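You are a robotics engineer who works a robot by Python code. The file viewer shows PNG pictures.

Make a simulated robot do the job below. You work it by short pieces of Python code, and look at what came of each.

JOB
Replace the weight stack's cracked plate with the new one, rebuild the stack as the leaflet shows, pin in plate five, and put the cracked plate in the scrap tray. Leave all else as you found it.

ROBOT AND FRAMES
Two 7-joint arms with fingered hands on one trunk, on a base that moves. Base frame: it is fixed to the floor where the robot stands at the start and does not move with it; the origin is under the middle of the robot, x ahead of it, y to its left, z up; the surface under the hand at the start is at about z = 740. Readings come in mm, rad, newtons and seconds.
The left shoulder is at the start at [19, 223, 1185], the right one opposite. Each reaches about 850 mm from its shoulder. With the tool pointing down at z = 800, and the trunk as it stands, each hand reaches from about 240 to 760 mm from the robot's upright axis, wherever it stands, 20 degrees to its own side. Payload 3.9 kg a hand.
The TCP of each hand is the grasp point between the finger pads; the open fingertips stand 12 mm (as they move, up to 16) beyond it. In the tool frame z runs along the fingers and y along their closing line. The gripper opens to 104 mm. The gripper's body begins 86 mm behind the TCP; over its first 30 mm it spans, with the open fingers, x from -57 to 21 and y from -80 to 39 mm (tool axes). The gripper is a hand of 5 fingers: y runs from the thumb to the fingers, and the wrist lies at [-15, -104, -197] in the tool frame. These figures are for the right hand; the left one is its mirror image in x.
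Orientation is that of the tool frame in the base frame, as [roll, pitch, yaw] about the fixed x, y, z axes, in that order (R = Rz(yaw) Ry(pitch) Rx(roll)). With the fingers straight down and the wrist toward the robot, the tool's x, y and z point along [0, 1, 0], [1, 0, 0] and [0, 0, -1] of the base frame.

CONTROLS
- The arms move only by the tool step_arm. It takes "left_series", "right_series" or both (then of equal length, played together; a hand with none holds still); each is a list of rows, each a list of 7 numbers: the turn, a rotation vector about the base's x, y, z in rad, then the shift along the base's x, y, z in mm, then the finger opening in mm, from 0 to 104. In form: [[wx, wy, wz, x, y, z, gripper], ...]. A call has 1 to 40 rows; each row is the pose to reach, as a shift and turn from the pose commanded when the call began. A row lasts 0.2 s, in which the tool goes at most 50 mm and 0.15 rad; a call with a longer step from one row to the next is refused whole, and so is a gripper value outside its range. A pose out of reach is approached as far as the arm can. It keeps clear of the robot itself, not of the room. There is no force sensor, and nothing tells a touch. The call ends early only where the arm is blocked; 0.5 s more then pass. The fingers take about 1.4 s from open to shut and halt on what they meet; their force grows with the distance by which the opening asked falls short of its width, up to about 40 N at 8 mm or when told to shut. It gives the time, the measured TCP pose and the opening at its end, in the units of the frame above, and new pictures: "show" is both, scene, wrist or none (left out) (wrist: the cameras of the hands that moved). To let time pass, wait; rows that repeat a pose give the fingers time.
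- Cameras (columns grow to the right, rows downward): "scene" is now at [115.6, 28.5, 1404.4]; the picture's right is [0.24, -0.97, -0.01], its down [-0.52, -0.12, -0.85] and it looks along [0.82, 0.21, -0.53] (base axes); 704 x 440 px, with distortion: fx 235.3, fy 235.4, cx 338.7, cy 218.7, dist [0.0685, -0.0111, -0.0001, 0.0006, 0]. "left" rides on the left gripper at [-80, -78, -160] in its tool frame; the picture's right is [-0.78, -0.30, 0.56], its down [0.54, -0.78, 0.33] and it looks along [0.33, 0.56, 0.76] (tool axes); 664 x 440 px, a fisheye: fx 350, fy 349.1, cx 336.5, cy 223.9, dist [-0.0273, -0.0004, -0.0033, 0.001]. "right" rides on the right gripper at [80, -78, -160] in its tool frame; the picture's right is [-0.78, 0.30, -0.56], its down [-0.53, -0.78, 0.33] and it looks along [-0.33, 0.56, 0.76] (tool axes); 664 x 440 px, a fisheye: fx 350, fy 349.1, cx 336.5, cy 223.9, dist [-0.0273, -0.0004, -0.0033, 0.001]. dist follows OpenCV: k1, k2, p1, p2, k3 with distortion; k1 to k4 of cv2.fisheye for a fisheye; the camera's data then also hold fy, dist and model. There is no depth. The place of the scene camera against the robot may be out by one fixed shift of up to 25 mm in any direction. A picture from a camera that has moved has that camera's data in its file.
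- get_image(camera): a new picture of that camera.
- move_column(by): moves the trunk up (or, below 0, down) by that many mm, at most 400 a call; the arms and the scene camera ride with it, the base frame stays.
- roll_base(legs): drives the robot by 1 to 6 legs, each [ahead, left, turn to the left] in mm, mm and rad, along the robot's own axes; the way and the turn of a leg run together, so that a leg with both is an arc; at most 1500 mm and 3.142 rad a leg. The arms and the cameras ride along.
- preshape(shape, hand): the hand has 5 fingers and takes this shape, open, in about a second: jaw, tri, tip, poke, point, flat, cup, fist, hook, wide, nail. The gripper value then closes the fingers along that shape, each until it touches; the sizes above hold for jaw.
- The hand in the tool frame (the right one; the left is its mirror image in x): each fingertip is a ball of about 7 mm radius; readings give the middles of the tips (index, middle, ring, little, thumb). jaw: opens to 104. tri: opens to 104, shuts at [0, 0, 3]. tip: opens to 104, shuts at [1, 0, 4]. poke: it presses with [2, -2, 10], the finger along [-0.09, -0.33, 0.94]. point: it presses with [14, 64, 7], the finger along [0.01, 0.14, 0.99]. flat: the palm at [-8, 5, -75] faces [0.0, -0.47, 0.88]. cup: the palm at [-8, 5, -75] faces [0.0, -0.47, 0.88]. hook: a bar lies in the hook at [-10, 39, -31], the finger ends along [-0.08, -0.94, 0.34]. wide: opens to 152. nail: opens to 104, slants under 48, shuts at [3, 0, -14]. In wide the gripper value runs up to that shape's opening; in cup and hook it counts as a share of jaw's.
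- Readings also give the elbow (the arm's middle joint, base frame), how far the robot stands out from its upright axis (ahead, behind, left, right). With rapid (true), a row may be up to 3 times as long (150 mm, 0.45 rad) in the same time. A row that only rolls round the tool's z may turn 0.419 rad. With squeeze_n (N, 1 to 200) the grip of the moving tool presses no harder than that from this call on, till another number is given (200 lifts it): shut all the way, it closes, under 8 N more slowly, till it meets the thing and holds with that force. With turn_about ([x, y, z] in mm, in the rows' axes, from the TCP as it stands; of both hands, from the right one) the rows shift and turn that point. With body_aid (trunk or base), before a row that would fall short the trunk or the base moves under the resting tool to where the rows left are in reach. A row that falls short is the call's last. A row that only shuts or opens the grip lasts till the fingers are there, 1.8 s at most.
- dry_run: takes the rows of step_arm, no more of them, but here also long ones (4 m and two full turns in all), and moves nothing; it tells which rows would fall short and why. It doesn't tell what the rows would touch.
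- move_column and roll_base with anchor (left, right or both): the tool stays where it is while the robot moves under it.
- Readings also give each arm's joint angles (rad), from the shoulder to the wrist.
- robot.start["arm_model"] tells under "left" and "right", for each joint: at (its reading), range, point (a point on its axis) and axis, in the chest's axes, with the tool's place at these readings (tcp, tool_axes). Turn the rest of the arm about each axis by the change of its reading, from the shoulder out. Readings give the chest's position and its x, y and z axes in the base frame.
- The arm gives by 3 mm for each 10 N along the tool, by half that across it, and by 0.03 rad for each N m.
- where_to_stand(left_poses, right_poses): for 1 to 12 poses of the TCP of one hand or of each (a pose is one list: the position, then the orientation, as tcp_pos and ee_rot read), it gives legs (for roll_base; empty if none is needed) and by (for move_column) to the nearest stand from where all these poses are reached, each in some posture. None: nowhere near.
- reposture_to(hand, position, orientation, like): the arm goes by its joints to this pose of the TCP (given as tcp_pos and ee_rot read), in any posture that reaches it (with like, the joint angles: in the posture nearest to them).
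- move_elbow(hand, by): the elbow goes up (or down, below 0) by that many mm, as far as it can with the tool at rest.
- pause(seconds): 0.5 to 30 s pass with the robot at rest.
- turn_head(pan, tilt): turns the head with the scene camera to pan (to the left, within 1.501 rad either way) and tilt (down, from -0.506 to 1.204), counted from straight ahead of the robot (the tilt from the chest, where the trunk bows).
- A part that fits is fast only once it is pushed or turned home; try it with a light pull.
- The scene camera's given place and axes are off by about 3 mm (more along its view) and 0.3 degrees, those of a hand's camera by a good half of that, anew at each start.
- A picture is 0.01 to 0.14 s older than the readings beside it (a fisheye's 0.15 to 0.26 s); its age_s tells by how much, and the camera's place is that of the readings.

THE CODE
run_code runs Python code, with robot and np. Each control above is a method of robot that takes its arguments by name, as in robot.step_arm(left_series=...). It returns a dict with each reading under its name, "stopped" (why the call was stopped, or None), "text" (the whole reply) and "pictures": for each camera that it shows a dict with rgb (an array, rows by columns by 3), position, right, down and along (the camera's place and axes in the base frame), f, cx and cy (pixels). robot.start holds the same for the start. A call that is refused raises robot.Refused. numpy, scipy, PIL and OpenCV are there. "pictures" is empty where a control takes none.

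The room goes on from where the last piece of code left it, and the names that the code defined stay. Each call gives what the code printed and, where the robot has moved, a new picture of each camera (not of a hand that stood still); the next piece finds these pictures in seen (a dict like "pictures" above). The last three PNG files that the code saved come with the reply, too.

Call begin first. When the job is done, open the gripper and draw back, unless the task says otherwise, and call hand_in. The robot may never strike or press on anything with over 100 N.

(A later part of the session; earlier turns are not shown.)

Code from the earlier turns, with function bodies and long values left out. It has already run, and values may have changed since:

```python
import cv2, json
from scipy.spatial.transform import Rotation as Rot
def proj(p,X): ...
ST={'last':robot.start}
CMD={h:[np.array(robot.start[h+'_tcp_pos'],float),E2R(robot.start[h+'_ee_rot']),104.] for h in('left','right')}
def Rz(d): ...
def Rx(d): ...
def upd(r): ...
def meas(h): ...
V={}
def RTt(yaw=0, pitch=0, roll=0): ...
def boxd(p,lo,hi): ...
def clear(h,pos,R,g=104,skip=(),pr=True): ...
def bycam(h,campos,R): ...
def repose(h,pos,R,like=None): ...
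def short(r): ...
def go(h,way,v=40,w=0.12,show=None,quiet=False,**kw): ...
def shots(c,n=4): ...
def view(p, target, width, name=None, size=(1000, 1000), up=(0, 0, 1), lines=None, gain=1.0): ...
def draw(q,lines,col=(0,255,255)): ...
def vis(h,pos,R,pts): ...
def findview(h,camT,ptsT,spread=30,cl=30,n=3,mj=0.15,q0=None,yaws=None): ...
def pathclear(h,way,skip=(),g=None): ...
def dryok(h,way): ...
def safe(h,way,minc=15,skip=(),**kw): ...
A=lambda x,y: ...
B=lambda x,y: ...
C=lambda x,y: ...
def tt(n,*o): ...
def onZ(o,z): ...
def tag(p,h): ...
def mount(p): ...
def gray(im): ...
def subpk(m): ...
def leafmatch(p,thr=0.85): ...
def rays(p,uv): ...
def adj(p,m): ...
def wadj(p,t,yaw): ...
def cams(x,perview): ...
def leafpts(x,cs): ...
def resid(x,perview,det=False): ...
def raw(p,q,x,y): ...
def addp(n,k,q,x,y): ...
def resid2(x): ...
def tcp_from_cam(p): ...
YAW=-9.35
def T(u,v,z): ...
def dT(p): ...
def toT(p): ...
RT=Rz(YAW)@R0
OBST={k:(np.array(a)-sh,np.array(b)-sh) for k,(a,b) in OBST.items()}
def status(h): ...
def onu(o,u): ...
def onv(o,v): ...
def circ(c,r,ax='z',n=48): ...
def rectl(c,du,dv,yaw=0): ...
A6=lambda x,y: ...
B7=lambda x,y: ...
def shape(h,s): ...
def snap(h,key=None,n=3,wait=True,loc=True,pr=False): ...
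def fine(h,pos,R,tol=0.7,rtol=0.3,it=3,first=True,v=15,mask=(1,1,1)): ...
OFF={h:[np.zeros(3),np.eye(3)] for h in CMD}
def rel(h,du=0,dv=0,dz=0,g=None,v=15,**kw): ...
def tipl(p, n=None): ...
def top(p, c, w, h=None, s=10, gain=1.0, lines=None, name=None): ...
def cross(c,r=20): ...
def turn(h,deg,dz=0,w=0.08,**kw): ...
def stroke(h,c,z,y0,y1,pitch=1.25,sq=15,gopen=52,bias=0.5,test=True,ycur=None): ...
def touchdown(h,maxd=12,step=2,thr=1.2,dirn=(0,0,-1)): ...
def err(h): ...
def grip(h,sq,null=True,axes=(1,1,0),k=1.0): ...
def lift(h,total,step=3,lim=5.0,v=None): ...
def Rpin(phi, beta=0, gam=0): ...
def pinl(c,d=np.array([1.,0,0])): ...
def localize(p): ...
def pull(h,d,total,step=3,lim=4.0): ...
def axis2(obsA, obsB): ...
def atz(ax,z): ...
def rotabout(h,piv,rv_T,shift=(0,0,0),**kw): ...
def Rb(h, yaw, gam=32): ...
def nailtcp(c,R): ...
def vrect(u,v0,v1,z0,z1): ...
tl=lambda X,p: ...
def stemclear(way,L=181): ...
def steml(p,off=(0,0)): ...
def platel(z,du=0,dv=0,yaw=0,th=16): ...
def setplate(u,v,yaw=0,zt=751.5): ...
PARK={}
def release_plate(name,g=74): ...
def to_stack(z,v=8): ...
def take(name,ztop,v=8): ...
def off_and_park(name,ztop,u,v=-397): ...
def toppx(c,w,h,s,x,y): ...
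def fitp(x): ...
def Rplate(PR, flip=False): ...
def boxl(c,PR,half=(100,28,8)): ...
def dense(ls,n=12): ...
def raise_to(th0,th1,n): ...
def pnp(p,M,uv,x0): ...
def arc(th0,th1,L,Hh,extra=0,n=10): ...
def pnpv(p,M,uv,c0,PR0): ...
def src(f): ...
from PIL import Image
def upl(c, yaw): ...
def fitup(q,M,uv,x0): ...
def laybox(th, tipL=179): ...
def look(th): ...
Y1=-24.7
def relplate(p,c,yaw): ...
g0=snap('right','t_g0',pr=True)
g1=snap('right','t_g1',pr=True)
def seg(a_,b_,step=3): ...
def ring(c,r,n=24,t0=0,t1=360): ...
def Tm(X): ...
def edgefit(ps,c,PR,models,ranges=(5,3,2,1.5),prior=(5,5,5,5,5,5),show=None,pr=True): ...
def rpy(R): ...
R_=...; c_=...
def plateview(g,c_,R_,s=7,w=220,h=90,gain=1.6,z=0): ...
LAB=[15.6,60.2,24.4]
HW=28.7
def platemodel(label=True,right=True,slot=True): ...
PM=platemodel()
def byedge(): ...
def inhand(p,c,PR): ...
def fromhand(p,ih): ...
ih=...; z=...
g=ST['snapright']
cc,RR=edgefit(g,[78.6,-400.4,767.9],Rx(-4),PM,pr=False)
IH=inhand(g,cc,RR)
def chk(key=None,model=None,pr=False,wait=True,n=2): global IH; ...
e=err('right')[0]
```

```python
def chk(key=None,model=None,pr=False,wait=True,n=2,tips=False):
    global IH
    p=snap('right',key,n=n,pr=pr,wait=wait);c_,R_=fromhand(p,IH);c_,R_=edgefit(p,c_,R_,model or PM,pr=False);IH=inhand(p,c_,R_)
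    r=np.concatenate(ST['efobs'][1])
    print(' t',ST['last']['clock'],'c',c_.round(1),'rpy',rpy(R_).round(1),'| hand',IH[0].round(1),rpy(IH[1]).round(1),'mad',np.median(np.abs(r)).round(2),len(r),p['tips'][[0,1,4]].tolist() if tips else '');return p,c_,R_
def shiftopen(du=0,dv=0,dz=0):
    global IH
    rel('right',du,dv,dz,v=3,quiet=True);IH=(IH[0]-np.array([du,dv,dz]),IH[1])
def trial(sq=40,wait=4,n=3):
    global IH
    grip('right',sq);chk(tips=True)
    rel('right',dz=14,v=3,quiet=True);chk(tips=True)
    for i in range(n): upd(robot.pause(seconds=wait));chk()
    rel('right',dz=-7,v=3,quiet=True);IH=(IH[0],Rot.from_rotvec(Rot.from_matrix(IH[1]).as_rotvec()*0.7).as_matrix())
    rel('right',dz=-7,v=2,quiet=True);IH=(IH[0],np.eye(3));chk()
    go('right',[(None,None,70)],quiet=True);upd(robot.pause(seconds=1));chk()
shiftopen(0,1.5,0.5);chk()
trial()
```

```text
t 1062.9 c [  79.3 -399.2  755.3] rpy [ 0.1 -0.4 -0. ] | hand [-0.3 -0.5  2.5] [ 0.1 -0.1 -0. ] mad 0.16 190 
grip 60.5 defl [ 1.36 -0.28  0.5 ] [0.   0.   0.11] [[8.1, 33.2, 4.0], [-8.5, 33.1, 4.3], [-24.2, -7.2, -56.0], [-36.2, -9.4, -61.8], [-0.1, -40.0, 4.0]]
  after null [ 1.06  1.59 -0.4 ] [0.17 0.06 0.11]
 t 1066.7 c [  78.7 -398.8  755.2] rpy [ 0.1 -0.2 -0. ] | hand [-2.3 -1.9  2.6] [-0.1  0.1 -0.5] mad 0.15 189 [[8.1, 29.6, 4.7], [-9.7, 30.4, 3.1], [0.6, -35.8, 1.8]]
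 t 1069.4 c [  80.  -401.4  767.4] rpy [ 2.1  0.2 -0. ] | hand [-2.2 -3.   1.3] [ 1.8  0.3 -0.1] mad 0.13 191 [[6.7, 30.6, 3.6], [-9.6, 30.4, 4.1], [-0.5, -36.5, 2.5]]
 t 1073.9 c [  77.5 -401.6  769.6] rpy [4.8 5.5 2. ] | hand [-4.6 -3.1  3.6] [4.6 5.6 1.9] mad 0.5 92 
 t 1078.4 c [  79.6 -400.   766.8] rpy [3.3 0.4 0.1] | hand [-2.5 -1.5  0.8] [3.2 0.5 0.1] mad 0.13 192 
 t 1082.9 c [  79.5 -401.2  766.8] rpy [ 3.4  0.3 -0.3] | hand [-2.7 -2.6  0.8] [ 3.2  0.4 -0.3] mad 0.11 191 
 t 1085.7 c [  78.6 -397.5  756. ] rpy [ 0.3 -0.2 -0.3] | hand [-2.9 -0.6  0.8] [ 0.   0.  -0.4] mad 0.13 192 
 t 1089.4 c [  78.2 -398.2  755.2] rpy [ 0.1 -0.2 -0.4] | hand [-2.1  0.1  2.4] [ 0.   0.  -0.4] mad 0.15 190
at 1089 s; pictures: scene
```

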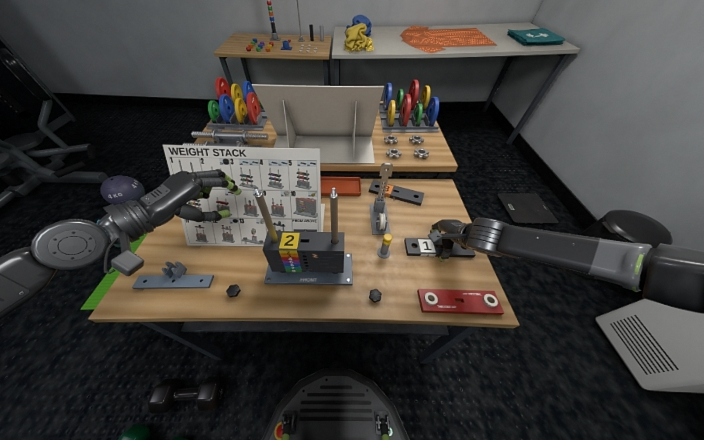

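```python
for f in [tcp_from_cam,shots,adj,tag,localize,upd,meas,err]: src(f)
for i in range(4): chk(n=1,wait=False)
for i in range(3): chk(n=1,wait=True)
```

```text
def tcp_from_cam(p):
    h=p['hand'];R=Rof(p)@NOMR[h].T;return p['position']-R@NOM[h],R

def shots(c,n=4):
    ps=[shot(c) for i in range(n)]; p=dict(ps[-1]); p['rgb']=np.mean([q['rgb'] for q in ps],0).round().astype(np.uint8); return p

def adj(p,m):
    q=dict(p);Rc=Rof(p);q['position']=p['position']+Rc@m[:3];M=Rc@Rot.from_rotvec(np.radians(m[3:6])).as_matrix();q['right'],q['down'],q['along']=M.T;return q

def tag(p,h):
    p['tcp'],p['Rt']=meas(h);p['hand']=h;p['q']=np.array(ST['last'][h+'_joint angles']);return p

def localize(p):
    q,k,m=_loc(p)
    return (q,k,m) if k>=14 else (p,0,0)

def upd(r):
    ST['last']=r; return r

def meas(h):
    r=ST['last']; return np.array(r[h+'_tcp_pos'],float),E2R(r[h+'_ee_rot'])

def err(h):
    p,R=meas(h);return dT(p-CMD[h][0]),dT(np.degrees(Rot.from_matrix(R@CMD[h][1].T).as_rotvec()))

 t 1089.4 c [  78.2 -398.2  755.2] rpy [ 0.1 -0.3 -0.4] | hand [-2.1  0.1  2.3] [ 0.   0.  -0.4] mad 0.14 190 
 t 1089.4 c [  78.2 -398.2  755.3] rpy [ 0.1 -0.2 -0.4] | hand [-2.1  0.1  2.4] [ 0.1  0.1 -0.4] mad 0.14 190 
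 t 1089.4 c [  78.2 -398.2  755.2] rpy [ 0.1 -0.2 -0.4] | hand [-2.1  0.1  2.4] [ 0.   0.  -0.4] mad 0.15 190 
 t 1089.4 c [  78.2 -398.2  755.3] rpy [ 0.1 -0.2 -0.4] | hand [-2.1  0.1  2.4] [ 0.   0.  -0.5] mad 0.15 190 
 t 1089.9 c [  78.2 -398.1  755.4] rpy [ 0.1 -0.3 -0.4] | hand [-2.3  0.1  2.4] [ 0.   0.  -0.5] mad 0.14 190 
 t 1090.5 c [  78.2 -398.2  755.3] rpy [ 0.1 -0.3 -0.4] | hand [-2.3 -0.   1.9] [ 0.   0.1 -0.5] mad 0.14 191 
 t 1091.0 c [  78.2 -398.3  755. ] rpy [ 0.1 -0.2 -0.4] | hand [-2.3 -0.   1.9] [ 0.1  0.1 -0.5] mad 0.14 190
at 1091 s; pictures: scene
```

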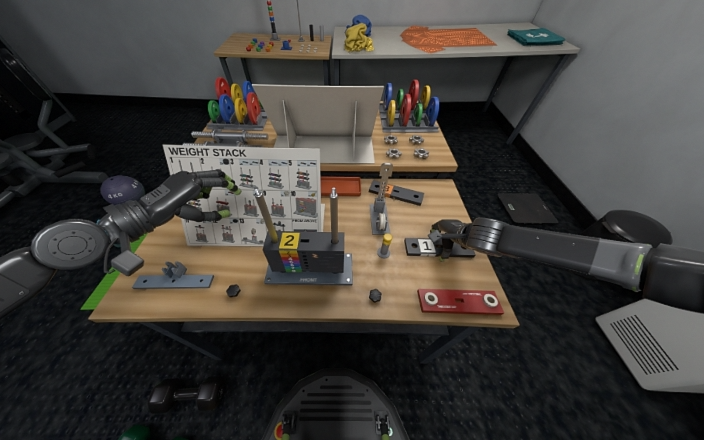

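```python
def close(h,sq):
    go(h,[(None,None,0)],squeeze_n=sq,quiet=True);w=1e9
    for i in range(8):
        upd(robot.pause(seconds=0.5));w2=ST['last'][h+'_grip_width']
        if abs(w2-w)<1.0: break
        w=w2
    print(' closed',w2,i,err(h)[0])
def centre_on(c_,R_,du=0,dv=0,dz=-2.3,it=2,tol=0.5):
    # open hand: put the TCP at this offset from the plate's top centre, by the hand camera
    for i in range(it+1):
        p,c_,R_=chk(n=1);e=IH[0]+np.array([du,dv,dz]);yw=rpy(IH[1])[2]
        if (np.abs(e).max()<tol and abs(yw)<0.5) or i==it: break
        Rh=Rz(-YAW)@p['eR']@RT.T@Rz(YAW);go('right',[(CMD['right'][0]+Rz(YAW)@Rh@e*0.9,Rz(yw*0.8)@CMD['right'][1])],v=3,quiet=True)
        setIH(c_,R_)
    return c_,R_
def setIH(c_,R_):
    global IH
    p=snap('right',n=1);IH=inhand(p,np.array(c_,float),R_)
def trial(sq=40,wait=2,n=5):
    global IH
    close('right',sq);chk(tips=True,n=1)
    rel('right',dz=14,v=3,quiet=True);chk(tips=True,n=1)
    for i in range(n): upd(robot.pause(seconds=wait));chk(n=1,wait=False)
    b=CMD['right'][0].copy();go('right',[(b+[30,0,10],None),(b+[-20,0,0],None),(b+[0,-25,10],None),(b,None)],v=25,quiet=True);chk(n=1,tips=True)
    rel('right',dz=-7,v=3,quiet=True)
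    rel('right',dz=-7,v=2,quiet=True);IH=(IH[0],np.eye(3));chk(n=1)
    go('right',[(None,None,70)],quiet=True);upd(robot.pause(seconds=1));return chk(n=1)
c_=np.array([78.2,-398.2,755.3]);R_=Rz(-0.4)
rel('right',dz=30,v=10,quiet=True);shape('right','jaw');go('right',[(None,None,74)],quiet=True);rel('right',dz=-29,v=6,quiet=True);setIH(c_,R_)
c_,R_=centre_on(c_,R_,du=0,dv=2.0,dz=-2.3)
p,c_,R_=trial()
```

```text
t 1096.9 c [  78.8 -397.1  755.1] rpy [ 0.3 -0.3 -0.4] | hand [-2.5  0.8  1.1] [ 0.  -0.1 -0.5] mad 0.14 192 
 t 1098.8 c [  79.  -396.6  754.6] rpy [ 0.2 -0.1 -0.3] | hand [-1.1 -2.1  2.6] [0.1 0.1 0.1] mad 0.13 190 
 t 1100.3 c [  77.9 -397.2  755.2] rpy [ 0.1 -0.2 -0.4] | hand [-0.1 -2.5  2.2] [0.1 0.3 0. ] mad 0.13 189 
 closed 42.3 2 [ 0.76  0.17 -0.36]
 t 1103.3 c [  77.6 -396.9  755.1] rpy [ 0.2 -0.4 -0.5] | hand [ 1.  -2.1  2.4] [-0.  -0.1 -0.4] mad 0.13 188 [[4.9, 33.0, 4.0], [-10.6, 33.6, 3.7], [0.7, -32.9, 3.4]]
 t 1106.0 c [  78.2 -399.1  766.7] rpy [-0.3 -0.3 -2.1] | hand [ 1.  -2.   0.8] [-0.6 -0.3 -1.8] mad 0.12 192 [[4.8, 32.4, 4.1], [-11.1, 33.3, 4.0], [0.7, -33.4, 2.9]]
 t 1108.0 c [  78.2 -399.5  766.7] rpy [-0.3 -0.2 -1.2] | hand [ 1.1 -2.5  0.9] [-0.6 -0.2 -0.8] mad 0.12 189 
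 t 1110.0 c [  78.2 -399.5  766.7] rpy [-0.3 -0.3 -1.2] | hand [ 1.1 -2.6  0.9] [-0.5 -0.2 -0.8] mad 0.11 189 
 t 1112.0 c [  77.7 -400.4  766.9] rpy [0.5 6.1 0.3] | hand [ 0.5 -3.5  1.1] [0.2 6.1 0.6] mad 0.44 98 
 t 1114.0 c [  77.9 -398.9  766.6] rpy [ 0.2 -0.1 -0.7] | hand [ 0.8 -1.9  0.8] [ 0.  -0.1 -0.4] mad 0.13 191 
 t 1116.0 c [  77.9 -398.9  766.6] rpy [ 0.2 -0.1 -0.7] | hand [ 0.8 -1.8  0.8] [ 0.  -0.1 -0.4] mad 0.13 192 
 t 1118.7 c [  79.6 -397.7  767.4] rpy [-0.5 -0.  -2.1] | hand [ 0.8 -1.4  0.5] [-0.8 -0.  -1.7] mad 0.12 191 [[5.7, 32.7, 3.6], [-11.2, 32.9, 4.5], [0.5, -32.7, 2.8]]
 t 1121.4 c [  78.6 -398.7  755.2] rpy [ 0.2 -0.2 -0.6] | hand [ 0.7 -2.4  0.9] [-0.  -0.1 -0.3] mad 0.14 190 
 t 1125.1 c [  77.5 -397.6  755. ] rpy [ 0.2 -0.4 -0.8] | hand [ 1.3 -2.2  1.9] [ 0.  -0.  -0.4] mad 0.14 189
at 1125 s; pictures: scene, right
```

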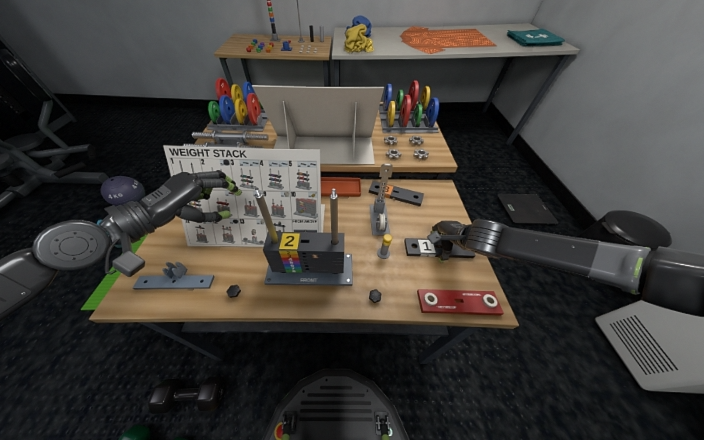

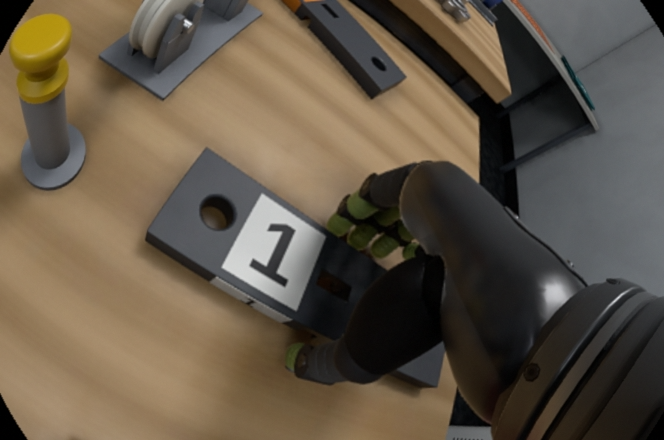

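```python
PARK['p1']=(c_.copy(),R_.copy())
def robfit(p,c_,R_,model):
    best=None
    for dy,dr in ((0,0),(1.3,0),(-1.3,0),(0,2.5),(0,-2.5),(2.6,0),(-2.6,0),(0,5),(0,-5)):
        cc,RR=edgefit(p,c_,R_@Rz(dy)@Rx(dr),model,pr=False);r=np.concatenate(ST['efobs'][1]);sc=(np.abs(r)<0.5).sum()/len(model[0])
        if best is None or sc>best[0]: best=(sc,cc,RR)
        if sc>0.62: break
    return best
def chk(key=None,model=None,pr=False,wait=True,n=1,tips=False):
    global IH
    p=snap('right',key,n=n,pr=pr,wait=wait);c_,R_=fromhand(p,IH);sc,c_,R_=robfit(p,c_,R_,model or PM);ih=inhand(p,c_,R_)
    if sc>0.35: IH=ih
    ST['sc']=sc
    print(' t',ST['last']['clock'],'c',c_.round(1),'rpy',rpy(R_).round(1),'| hand',ih[0].round(1),rpy(ih[1]).round(1),'score %.2f'%sc,'feat',p['nf'],'err',err('right')[0].round(1),p['tips'][[0,1,4]].tolist() if tips else '');return p,c_,R_
def plines(c_,R_,th=16):
    f=lambda X:list(Tm(np.array(c_)+np.array(X,float)@R_.T))
    return [f([(-HW,100,0),(HW,100,0),(HW,-100,0),(-HW,-100,0),(-HW,100,0),(-HW,100,-th),(-HW,-100,-th),(-HW,-100,0)])]+[f(list(ring((0,s,0),9.6)[0])+[ring((0,s,0),9.6)[0][0]]) for s in (75,-75)]
def both(p,c_,R_,w=250,name='a'):
    l=snap('left',wait=False,n=2)
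    Image.fromarray(np.hstack([view(q,T(*c_),w,gain=1.6,size=(950,750),lines=plines(c_,R_))['out'] for q in (p,l)])).save(name+'.png');return l
OBST['p1']=(np.array([49,-499,739.]),np.array([107,-297,756.]))
OBST['head']=(np.array([-120,-506,739.]),np.array([-62,-304,764.]))
rel('right',dz=40,v=12,quiet=True);go('right',[(None,None,78)],quiet=True)
safe('right',[(T(40,-370,900),RT,78),(T(-40,-300,1000),RT),(T(-10,-170,1115),RT),(T(0,3,1115),RT),(T(0,3,925),RT)],v=35,minc=5)
OFF['right']=[np.zeros(3),np.eye(3)]
fine('right',T(0.3,2.5,900),RT,v=10,it=1)
c_=np.array([0.3,0.3,887.]);R_=np.eye(3);setIH(c_,R_);p,c_,R_=chk();both(p,c_,R_);
```

```text
min clear 17 at [  0.     3.   954.23]
clear {'plates': (57, 1), 'rodL': (40, 11), 'rodR': (17, 11)}
every row is in reach
right t 1132.9 T [  0.16   5.24 922.5 ] err [ 0.16  2.24 -2.5 ] rot [ 0.   -0.03  0.02] g 77.6 q [ 1.6   0.08 -1.8   1.78  0.88 -1.47  1.82]
 fine right feat 54 err [-1.58  2.11 -0.38] rot [ 0.02 -0.01  0.12]
 fine right feat 56 err [ 0.08 -0.11  0.9 ] rot [ 0.02 -0.01  0.12]
 t 1136.8 c [ -0.3   0.4 887.1] rpy [ 0.  -0.2 -0.2] | hand [ -0.5  -2.6 -13.8] [-0.  -0.2 -0.3] score 0.65 feat 56 err [-1.   0.3  0.5]
at 1137 s; pictures: scene, right, a.png
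```

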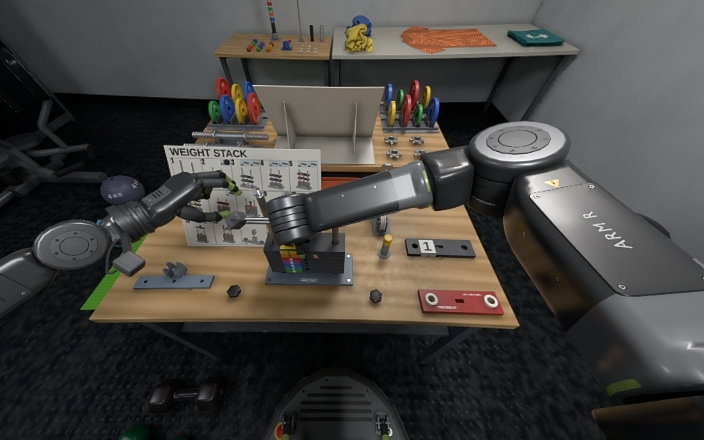

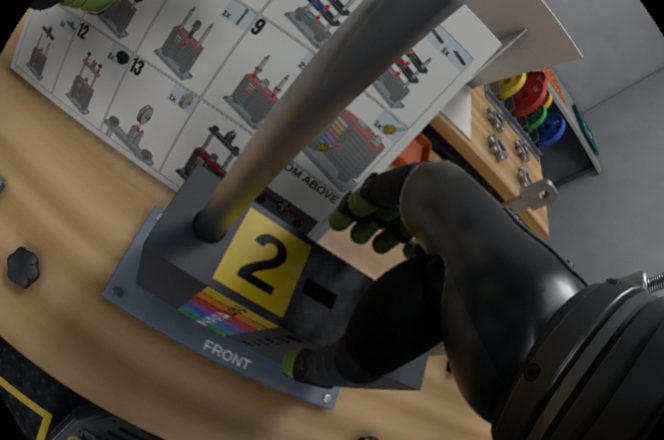

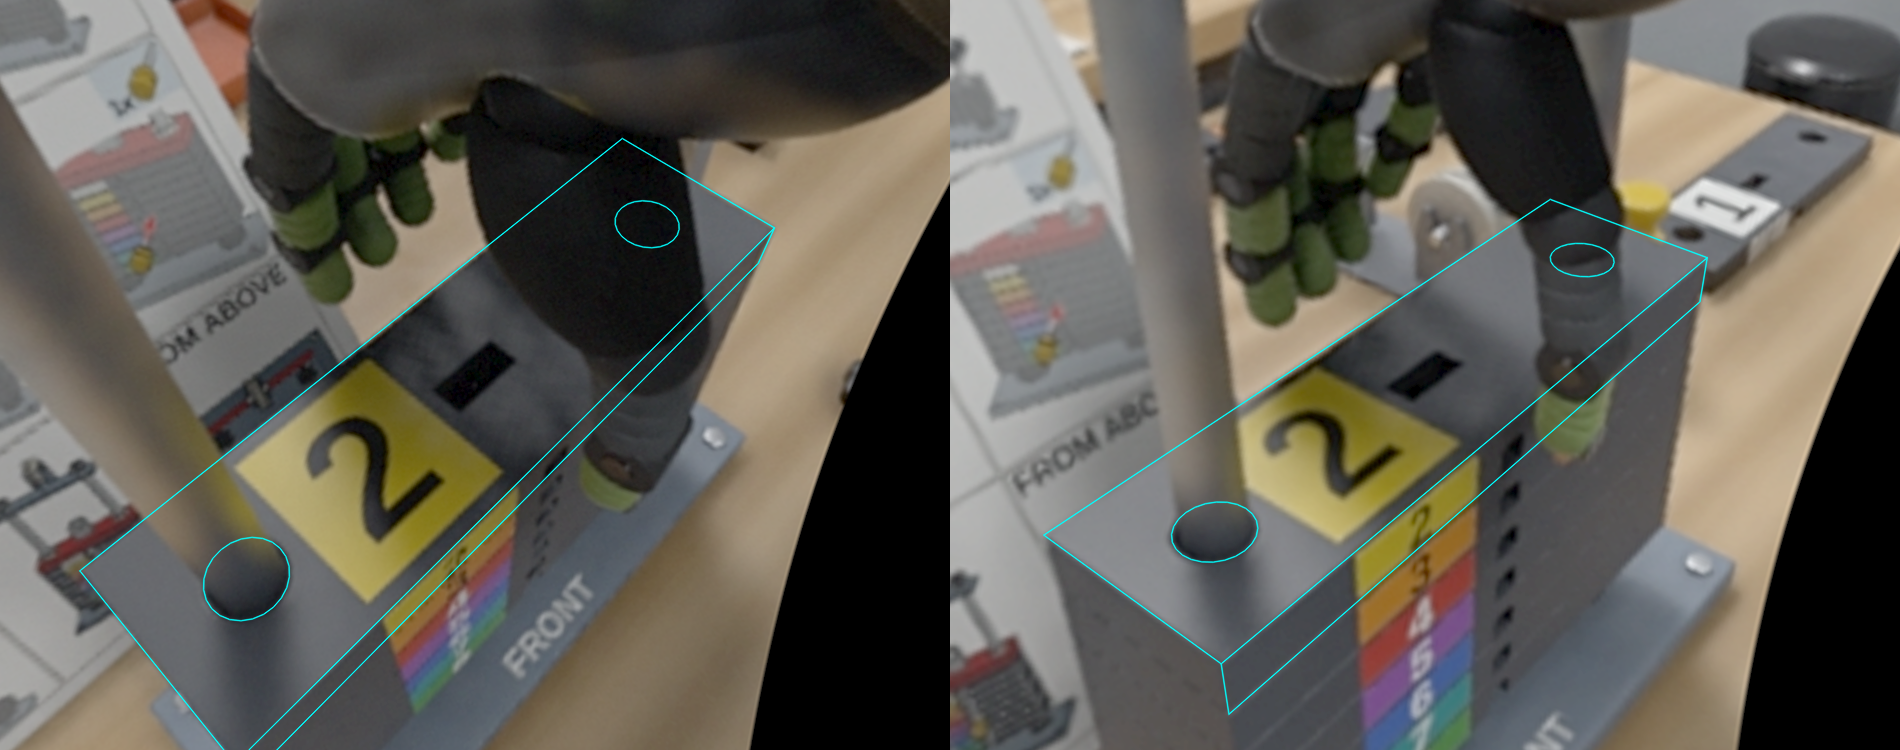

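```python
rel('right',-0.3,0,-16,v=6,quiet=True);setIH(c_,R_)
c_,R_=centre_on(c_,R_,du=-0.3,dv=2.2,dz=-2.6)
close('right',40);p,c_,R_=chk('p2_grip',tips=True)
ST['e0right']=err('right')
rel('right',dz=15,v=3,quiet=True);p,c_,R_=chk(tips=True);both(p,c_,R_);
```

```text
t 1138.9 c [ -0.3   0.3 887.2] rpy [ 0.1 -0.3 -0.1] | hand [-1.4 -1.5  2.9] [ 0.  -0.3 -0.3] score 0.63 feat 48 err [-0.2  0.4 -0.6] 
 t 1140.6 c [ -0.3   0.4 887.4] rpy [ 0.  -0.3 -0.1] | hand [-0.6 -2.3  2.7] [ 0.1 -0.4  0.3] score 0.65 feat 48 err [ 0.7  0.3 -0.1] 
 t 1142.1 c [ -0.2   0.4 887.2] rpy [ 0.  -0.2 -0.1] | hand [ 0.8 -2.2  3.6] [ 0.1 -0.3 -0.3] score 0.62 feat 45 err [ 0.3 -0.2 -1.9] 
 closed 44.0 1 [-0.42 -0.33 -2.74]
 t 1145.2 c [ -3.1   0.1 890.5] rpy [-0.1  4.7  0.9] | hand [-1.6 -2.1  8.4] [0.  5.4 0.3] score 0.37 feat 45 err [-0.4 -0.3 -2.7] [[5.4, 33.3, 3.6], [-11.2, 33.3, 3.7], [-0.2, -28.5, 2.1]]
 t 1146.9 c [ -0.4   0.1 891.1] rpy [-0.1  5.1 -0.7] | hand [ 1.  -1.2  6.3] [ 0.2  5.2 -1.5] score 0.47 feat 45 err [  0.7  -0.4 -16.1] [[5.4, 33.3, 3.6], [-11.1, 34.0, 3.4], [1.1, -30.9, 3.2]]
at 1147 s; pictures: scene, right, a.png
```

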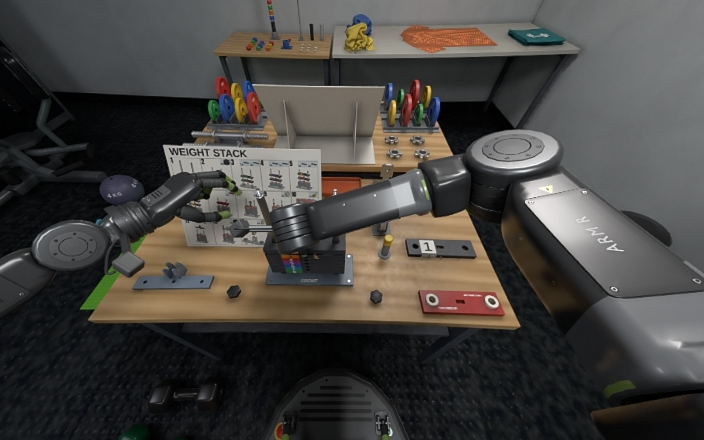

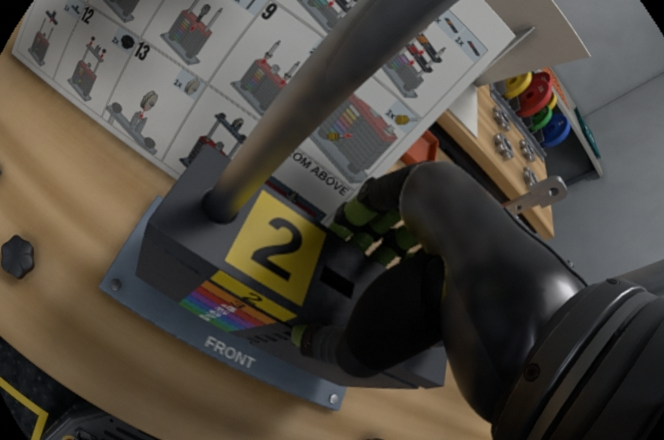

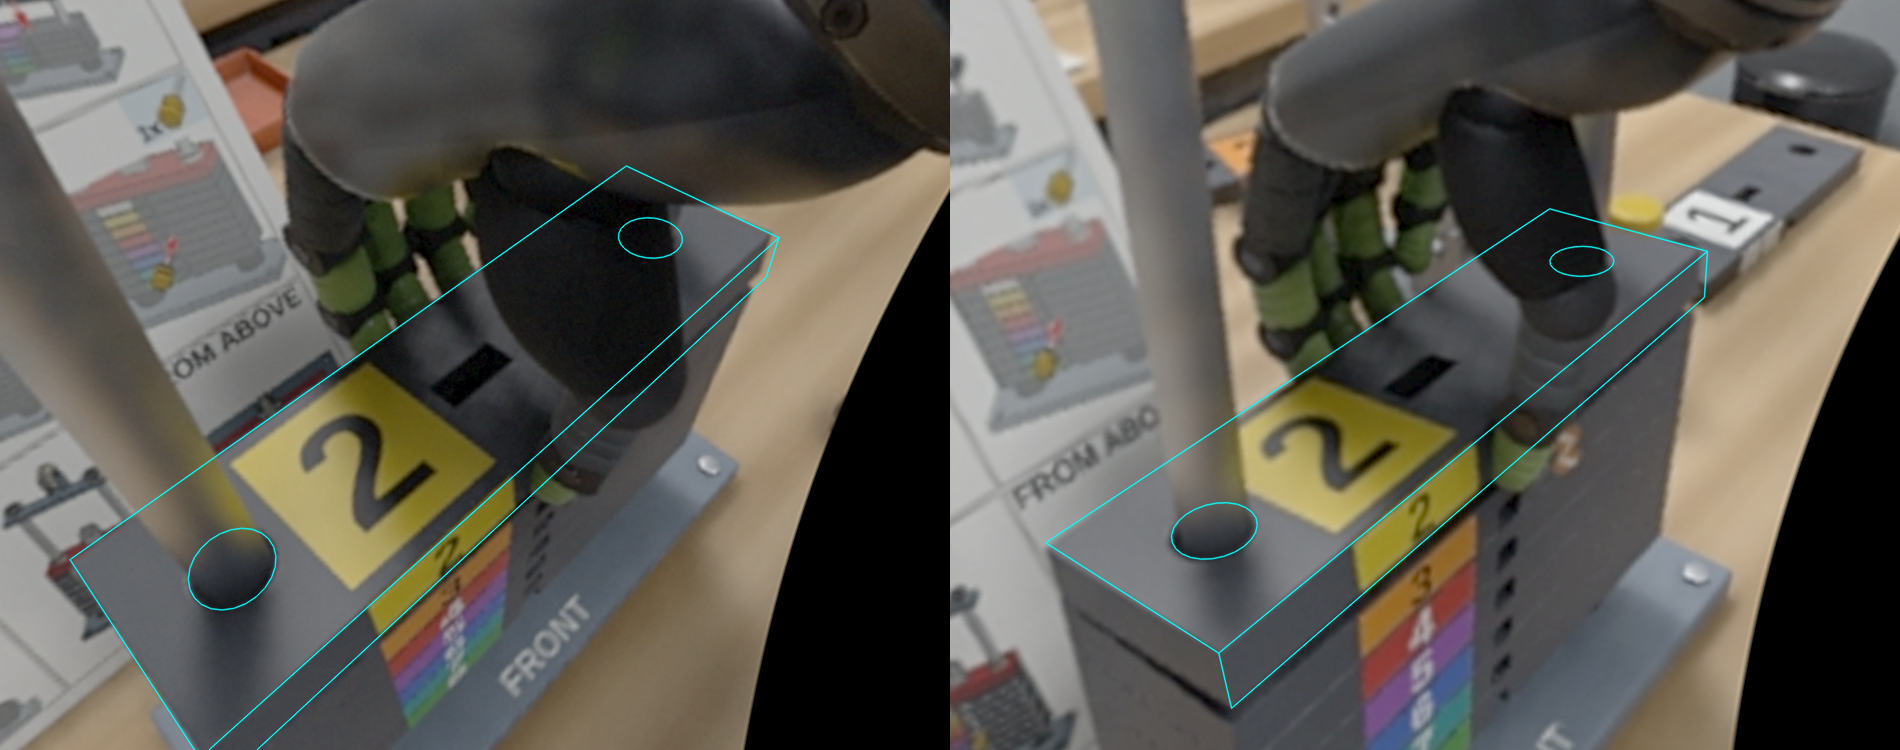

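```python
rel('right',dz=-13,v=5)
go('right',[(None,None,0)],squeeze_n=10,quiet=True);upd(robot.pause(seconds=0.5))
go('right',[(None,None,74)],quiet=True);upd(robot.pause(seconds=1));status('right')
c_=np.array([-0.3,0.4,887.2]);R_=np.eye(3);setIH(c_,R_);p,c_,R_=chk(tips=True);both(p,c_,R_);
```

```text
right t 1147.8 T [ -0.87   1.02 882.6 ] err [ 0.17 -0.24 -4.04] rot [-0.1  -0.62  0.6 ] g 42.0 q [ 1.52  0.07 -1.88  1.75  0.78 -1.42  1.86]
right t 1151.4 T [  0.74   1.69 886.1 ] err [ 1.78  0.44 -0.54] rot [-0.04  0.03  0.14] g 75.9 q [ 1.53  0.07 -1.87  1.74  0.81 -1.42  1.85]
 t 1152.4 c [  0.1   0.4 887.2] rpy [ 0.  -0.2 -0.1] | hand [-0.3 -2.   0.7] [ 0.1 -0.3 -0.2] score 0.67 feat 49 err [ 1.8  0.4 -0.4] [[6.1, 44.9, 3.3], [-11.5, 43.9, 4.2], [0.4, -45.6, 3.1]]
at 1152 s; pictures: scene, right, a.png
```

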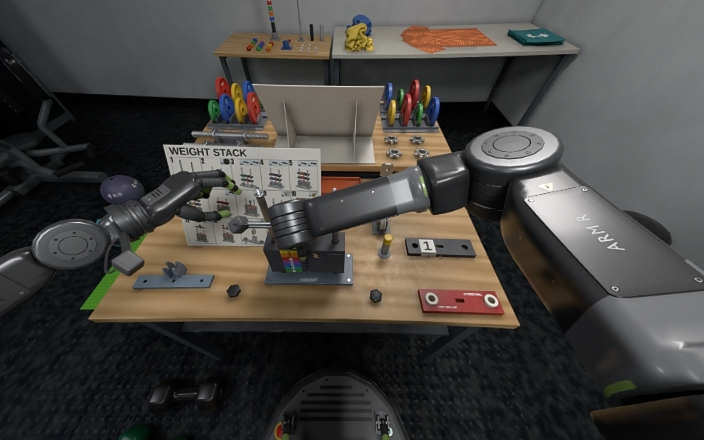

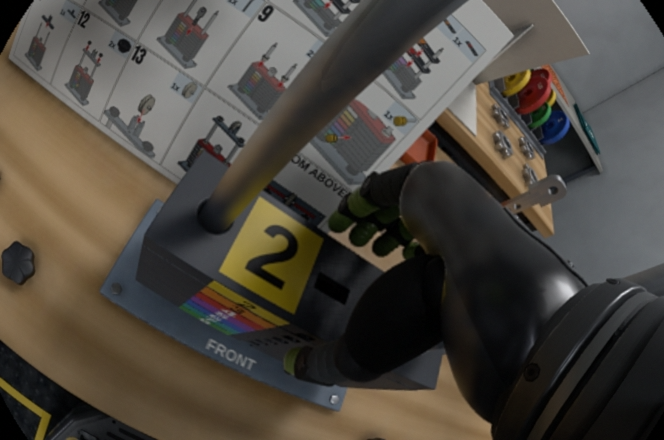

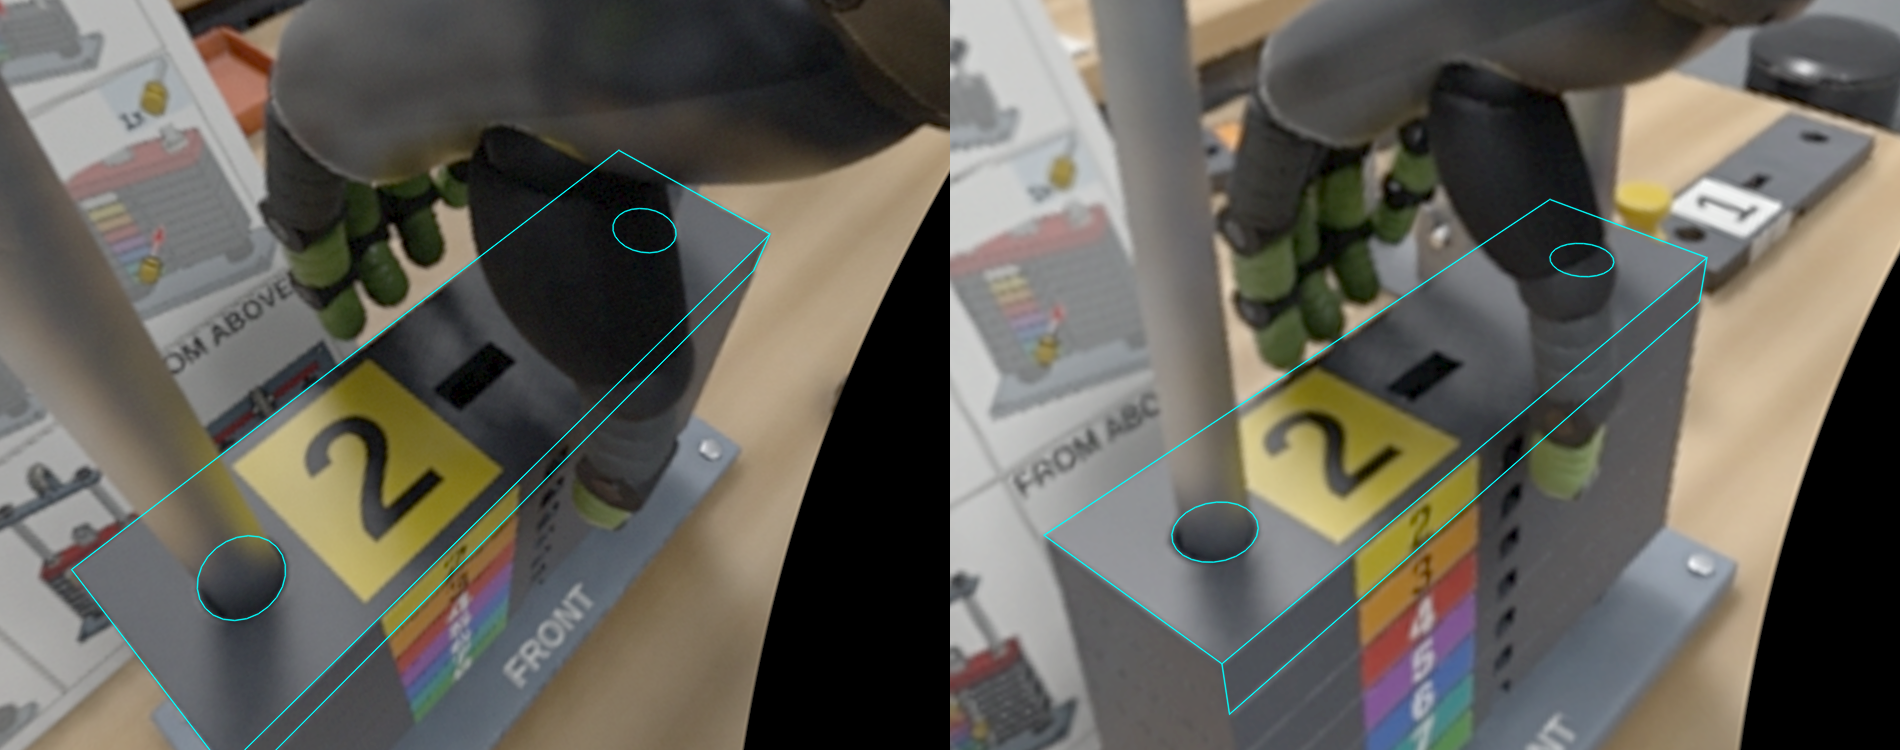

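```python
rel('right',0,0.2,-1.0,v=2,quiet=True);setIH(c_,R_);p,c_,R_=chk()
e0=err('right')
if IH[0][2]<2.5:
    close('right',40);p,c_,R_=chk('p2_grip',tips=True);ST['e0right']=e0
    both(p,c_,R_)
```

```text
t 1153.7 c [  0.1   0.4 887.2] rpy [ 0.  -0.2 -0.1] | hand [-0.3 -2.   0.6] [ 0.1 -0.3 -0.3] score 0.66 feat 49 err [1.8 0.2 0.6] 
 closed 41.8 1 [ 1.63 -0.7  -1.14]
 t 1157.0 c [  0.1   0.4 887.1] rpy [ 0.  -0.5 -0.1] | hand [ 0.2 -1.9  1.3] [ 0.  -0.6 -0.4] score 0.66 feat 48 err [ 1.7 -0.8 -1.1] [[6.1, 32.6, 3.7], [-10.9, 33.1, 3.5], [-0.2, -33.8, 2.5]]
at 1157 s; pictures: scene, right, a.png
```

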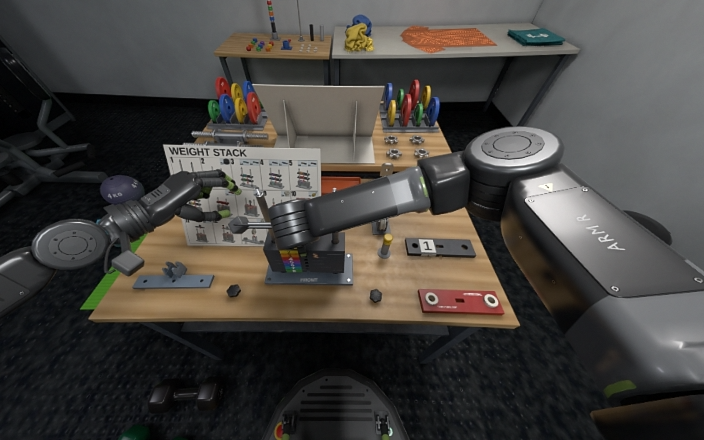

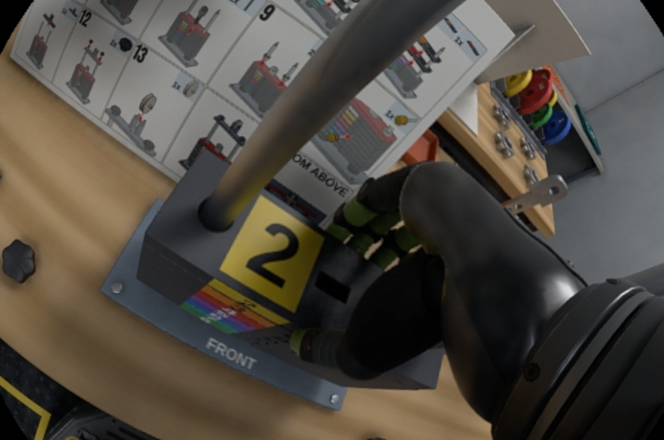

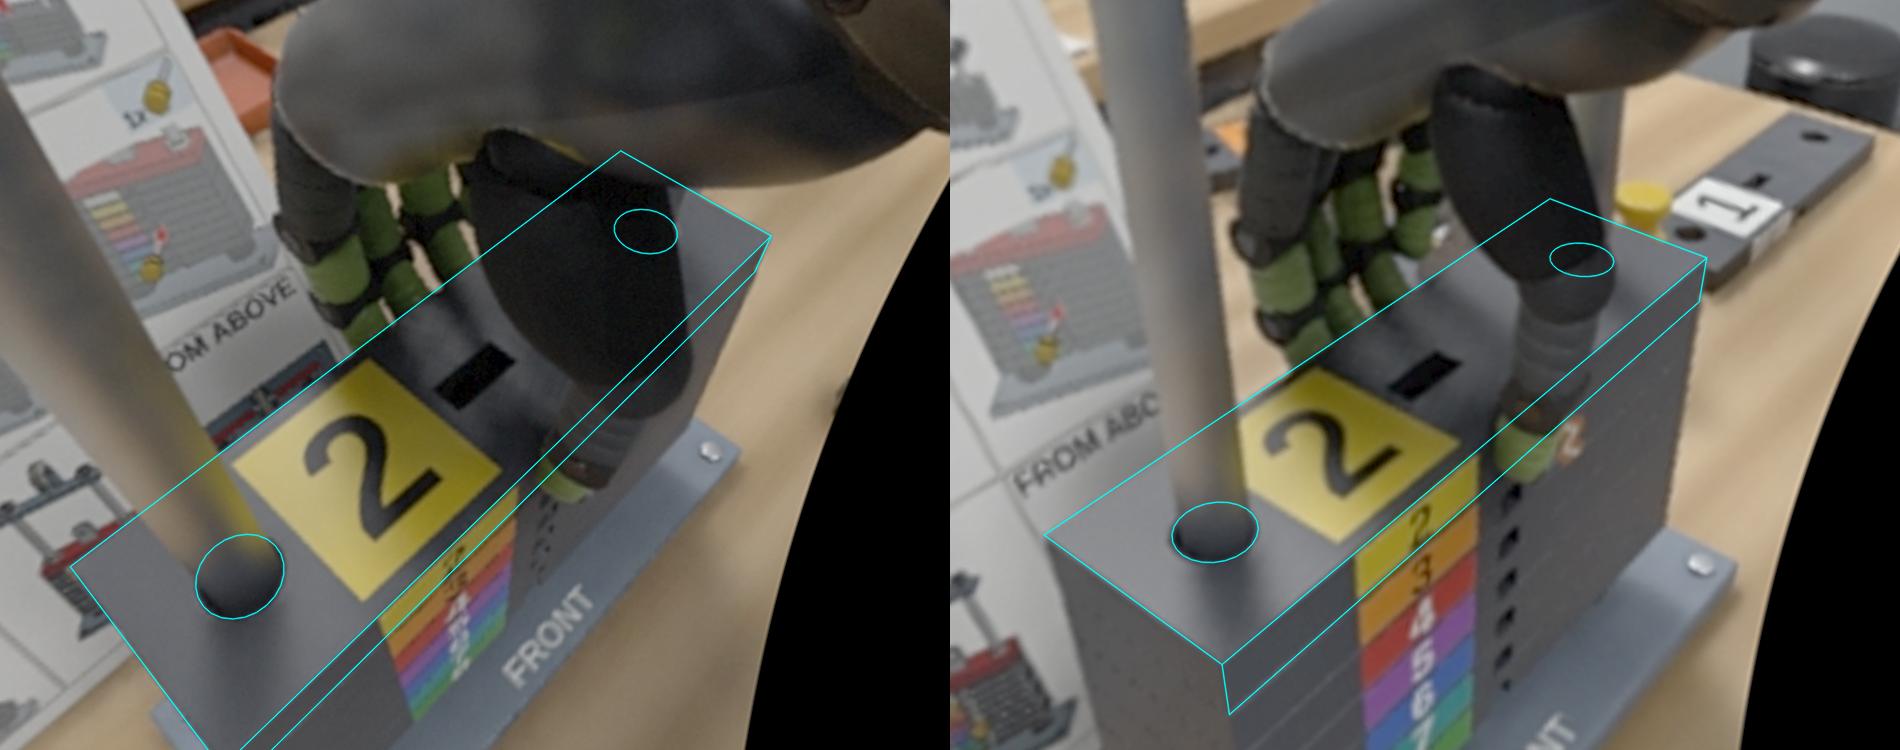

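```python
ST['e0right']=(np.array([1.7,-0.5,-0.5]),np.zeros(3))
ok=lift('right',15,3,lim=7);p,c_,R_=chk(tips=True)
if ok:
    for i in range(2): upd(robot.pause(seconds=2));p,c_,R_=chk(wait=False)
print(p['tips']);both(p,c_,R_);
```

```text
[[-0.1, -0.1, -3.3], [0.0, -0.2, -4.7], [-0.3, 0.6, -4.8], [0.9, 0.4, 2.2], [-0.1, 0.2, 0.6]]
 t 1161.4 c [ -0.1   0.6 901. ] rpy [-1.9 -0.5 -0.3] | hand [-0.2 -1.7 -0.2] [-1.8 -0.7 -0.5] score 0.73 feat 55 err [ 1.5 -0.3  0.1] [[6.1, 32.6, 3.7], [-11.6, 31.6, 4.3], [-0.2, -33.8, 2.5]]
 t 1163.4 c [ -0.1   0.6 900.9] rpy [-1.8 -0.5 -0.3] | hand [-0.2 -1.7 -0.2] [-1.7 -0.7 -0.6] score 0.72 feat 55 err [ 1.5 -0.3  0.1] 
 t 1165.4 c [ -0.1   0.6 900.9] rpy [-1.8 -0.4 -0.3] | hand [-0.2 -1.7 -0.1] [-1.7 -0.6 -0.6] score 0.74 feat 55 err [ 1.5 -0.3  0.1] 
[[  6.1  32.6   3.7]
 [-11.6  31.6   4.3]
 [-28.   32.4   0.2]
 [-42.6  36.  -11.5]
 [ -0.2 -33.8   2.5]]
at 1165 s; pictures: scene, right, a.png
```

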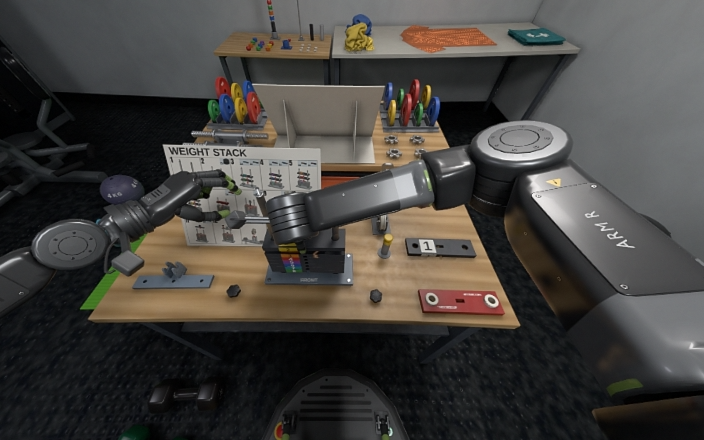

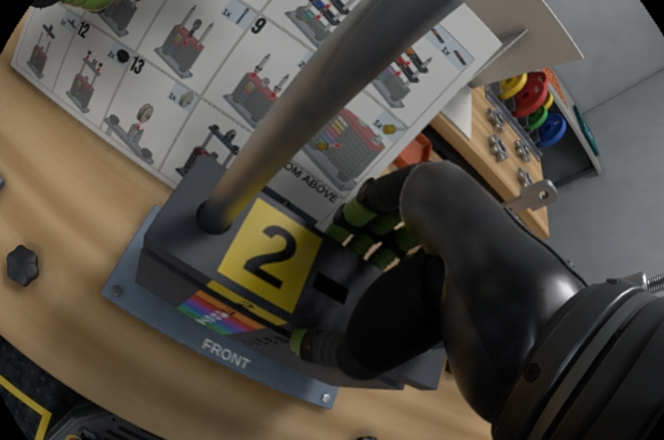

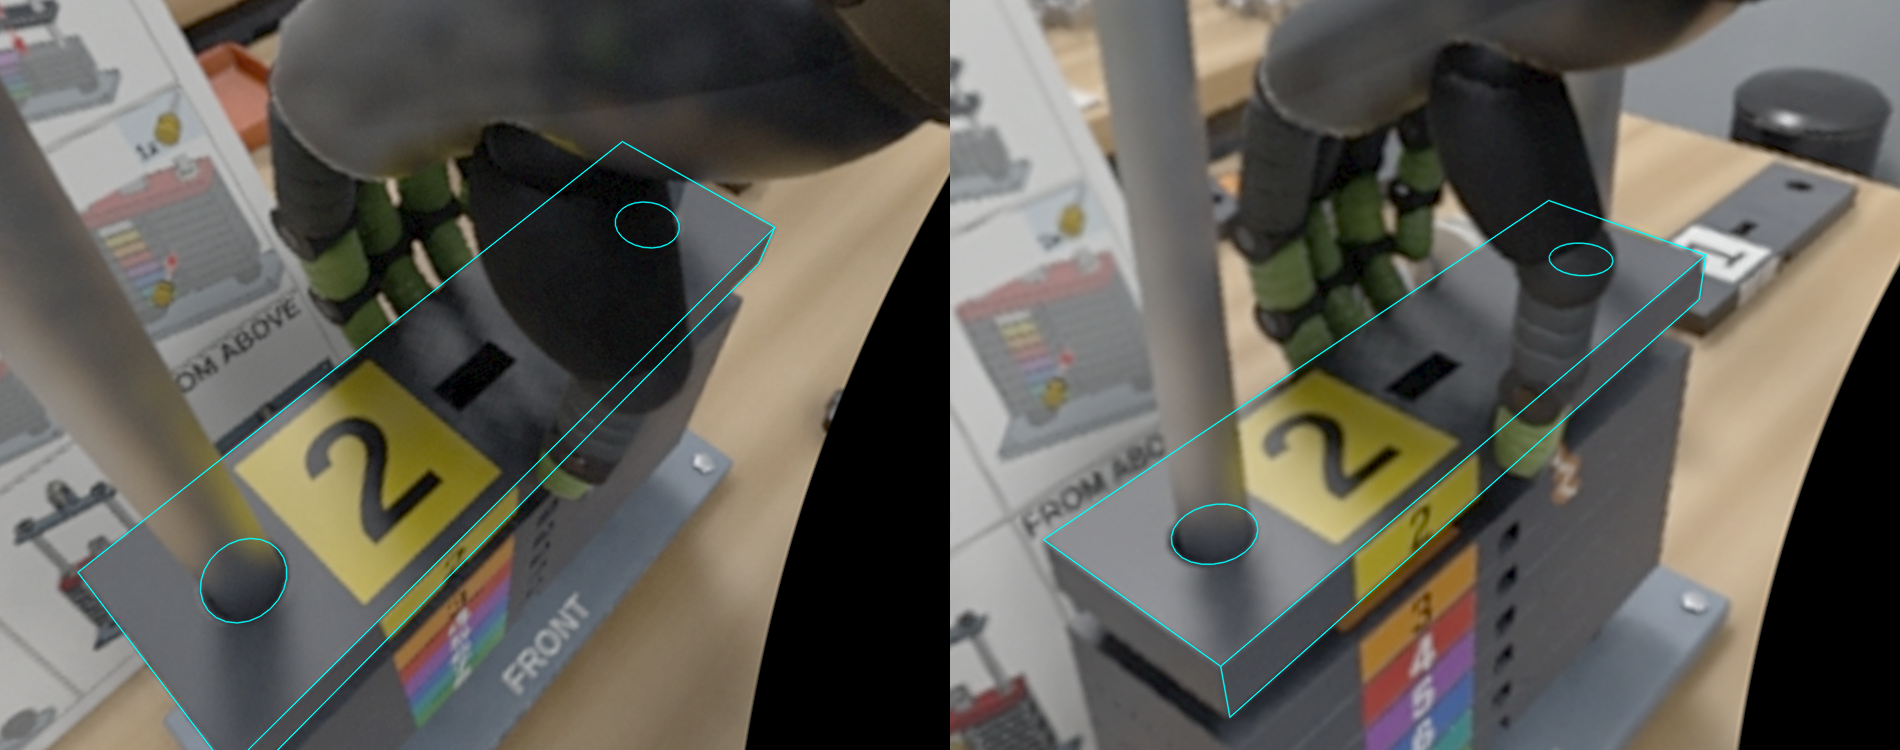

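```python
def centre2(c_,R_,du=-0.3,dv=2.4,depth=2.0,it=8,tol=(0.9,0.45,0.4),model=None):
    for i in range(it+1):
        p,c_,R_=chk(n=1,model=model);e=IH[0]+np.array([du,dv,-depth]);yw=rpy(IH[1])[2]
        if ST['sc']<0.45: raise RuntimeError('poor fit')
        if (np.all(np.abs(e)<tol) and abs(yw)<0.6): return c_,R_,True
        if i==it: break
        e=np.where(np.abs(e)<np.array(tol)*0.6,0,e)
        Rh=Rz(-YAW)@p['eR']@RT.T@Rz(YAW);go('right',[(CMD['right'][0]+Rz(YAW)@Rh@e*0.75,Rz(yw*0.7 if abs(yw)>0.4 else 0)@CMD['right'][1])],v=3,quiet=True)
        setIH(c_,R_)
    return c_,R_,False
rel('right',dz=-8,v=3,quiet=True);touchdown('right',10,thr=1.6)
e=err('right')[0];rel('right',dz=max(e[2]-1.5,0),v=3,quiet=True)
go('right',[(None,None,72)],quiet=True);upd(robot.pause(seconds=1))
c_=np.array([0.1,0.4,887.2]);R_=np.eye(3);setIH(c_,R_)
c_,R_,ok=centre2(c_,R_)
if ok:
    e0=err('right');close('right',40);p,c_,R_=chk('p2_grip',tips=True);ST['e0right']=e0
    if abs(rpy(R_)[1])<1.2:
        ok=lift('right',15,3,lim=7);p,c_,R_=chk(tips=True);upd(robot.pause(seconds=2));p,c_,R_=chk(wait=False)
```

```text
contact [np.float64(1.1), np.float64(2.5), np.float64(1.3), np.float64(0.3), np.float64(-0.5)] [  0.17   1.49 887.6 ]
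 t 1172.9 c [ -0.    0.5 887.3] rpy [-0.  -0.2 -0.5] | hand [ 0.7 -3.2  2. ] [ 0.1 -0.3 -0.6] score 0.63 feat 48 err [ 1.1  1.1 -1.5] 
 t 1174.3 c [  0.    0.5 887.3] rpy [ 0.  -0.1 -0.4] | hand [ 1.1 -2.1  1. ] [ 0.2 -0.3 -0.1] score 0.66 feat 48 err [ 1.6  0.5 -0.4] 
 t 1175.7 c [ -0.1   0.5 887.1] rpy [ 0.  -0.3 -0.4] | hand [ 0.6 -2.1  1.9] [ 0.1 -0.4 -0.1] score 0.70 feat 47 err [-1.1  0.5 -1. ] 
 closed 42.8 1 [-1.43  0.4  -1.02]
 t 1178.8 c [ -0.1   0.6 887.3] rpy [-0.  -0.2 -0.5] | hand [ 0.8 -1.9  1.9] [ 0.1 -0.4 -0.4] score 0.65 feat 47 err [-1.4  0.4 -1. ] [[4.6, 33.0, 4.5], [-10.6, 32.7, 4.3], [-0.9, -33.0, 2.9]]
[[-0.3, -0.2, -2.6], [1.9, -1.4, -4.2], [1.5, -0.3, -4.4], [2.3, -0.0, -5.0], [2.4, -0.3, -5.0]]
 t 1183.0 c [  0.6   0.5 895.1] rpy [-3.6 -0.1  0.1] | hand [ 0.4 -1.8 -0. ] [-3.4 -0.3  0.1] score 0.74 feat 54 err [ 1.2  0.2 -5.7] [[4.6, 33.0, 4.5], [-10.6, 32.7, 4.3], [-0.9, -33.0, 2.9]]
 t 1185.0 c [  0.7   0.5 895.2] rpy [-3.7  0.1  0.1] | hand [ 0.4 -1.8 -0.1] [-3.5 -0.1  0.1] score 0.71 feat 54 err [ 1.2  0.2 -5.5]
at 1185 s; pictures: scene, right
```

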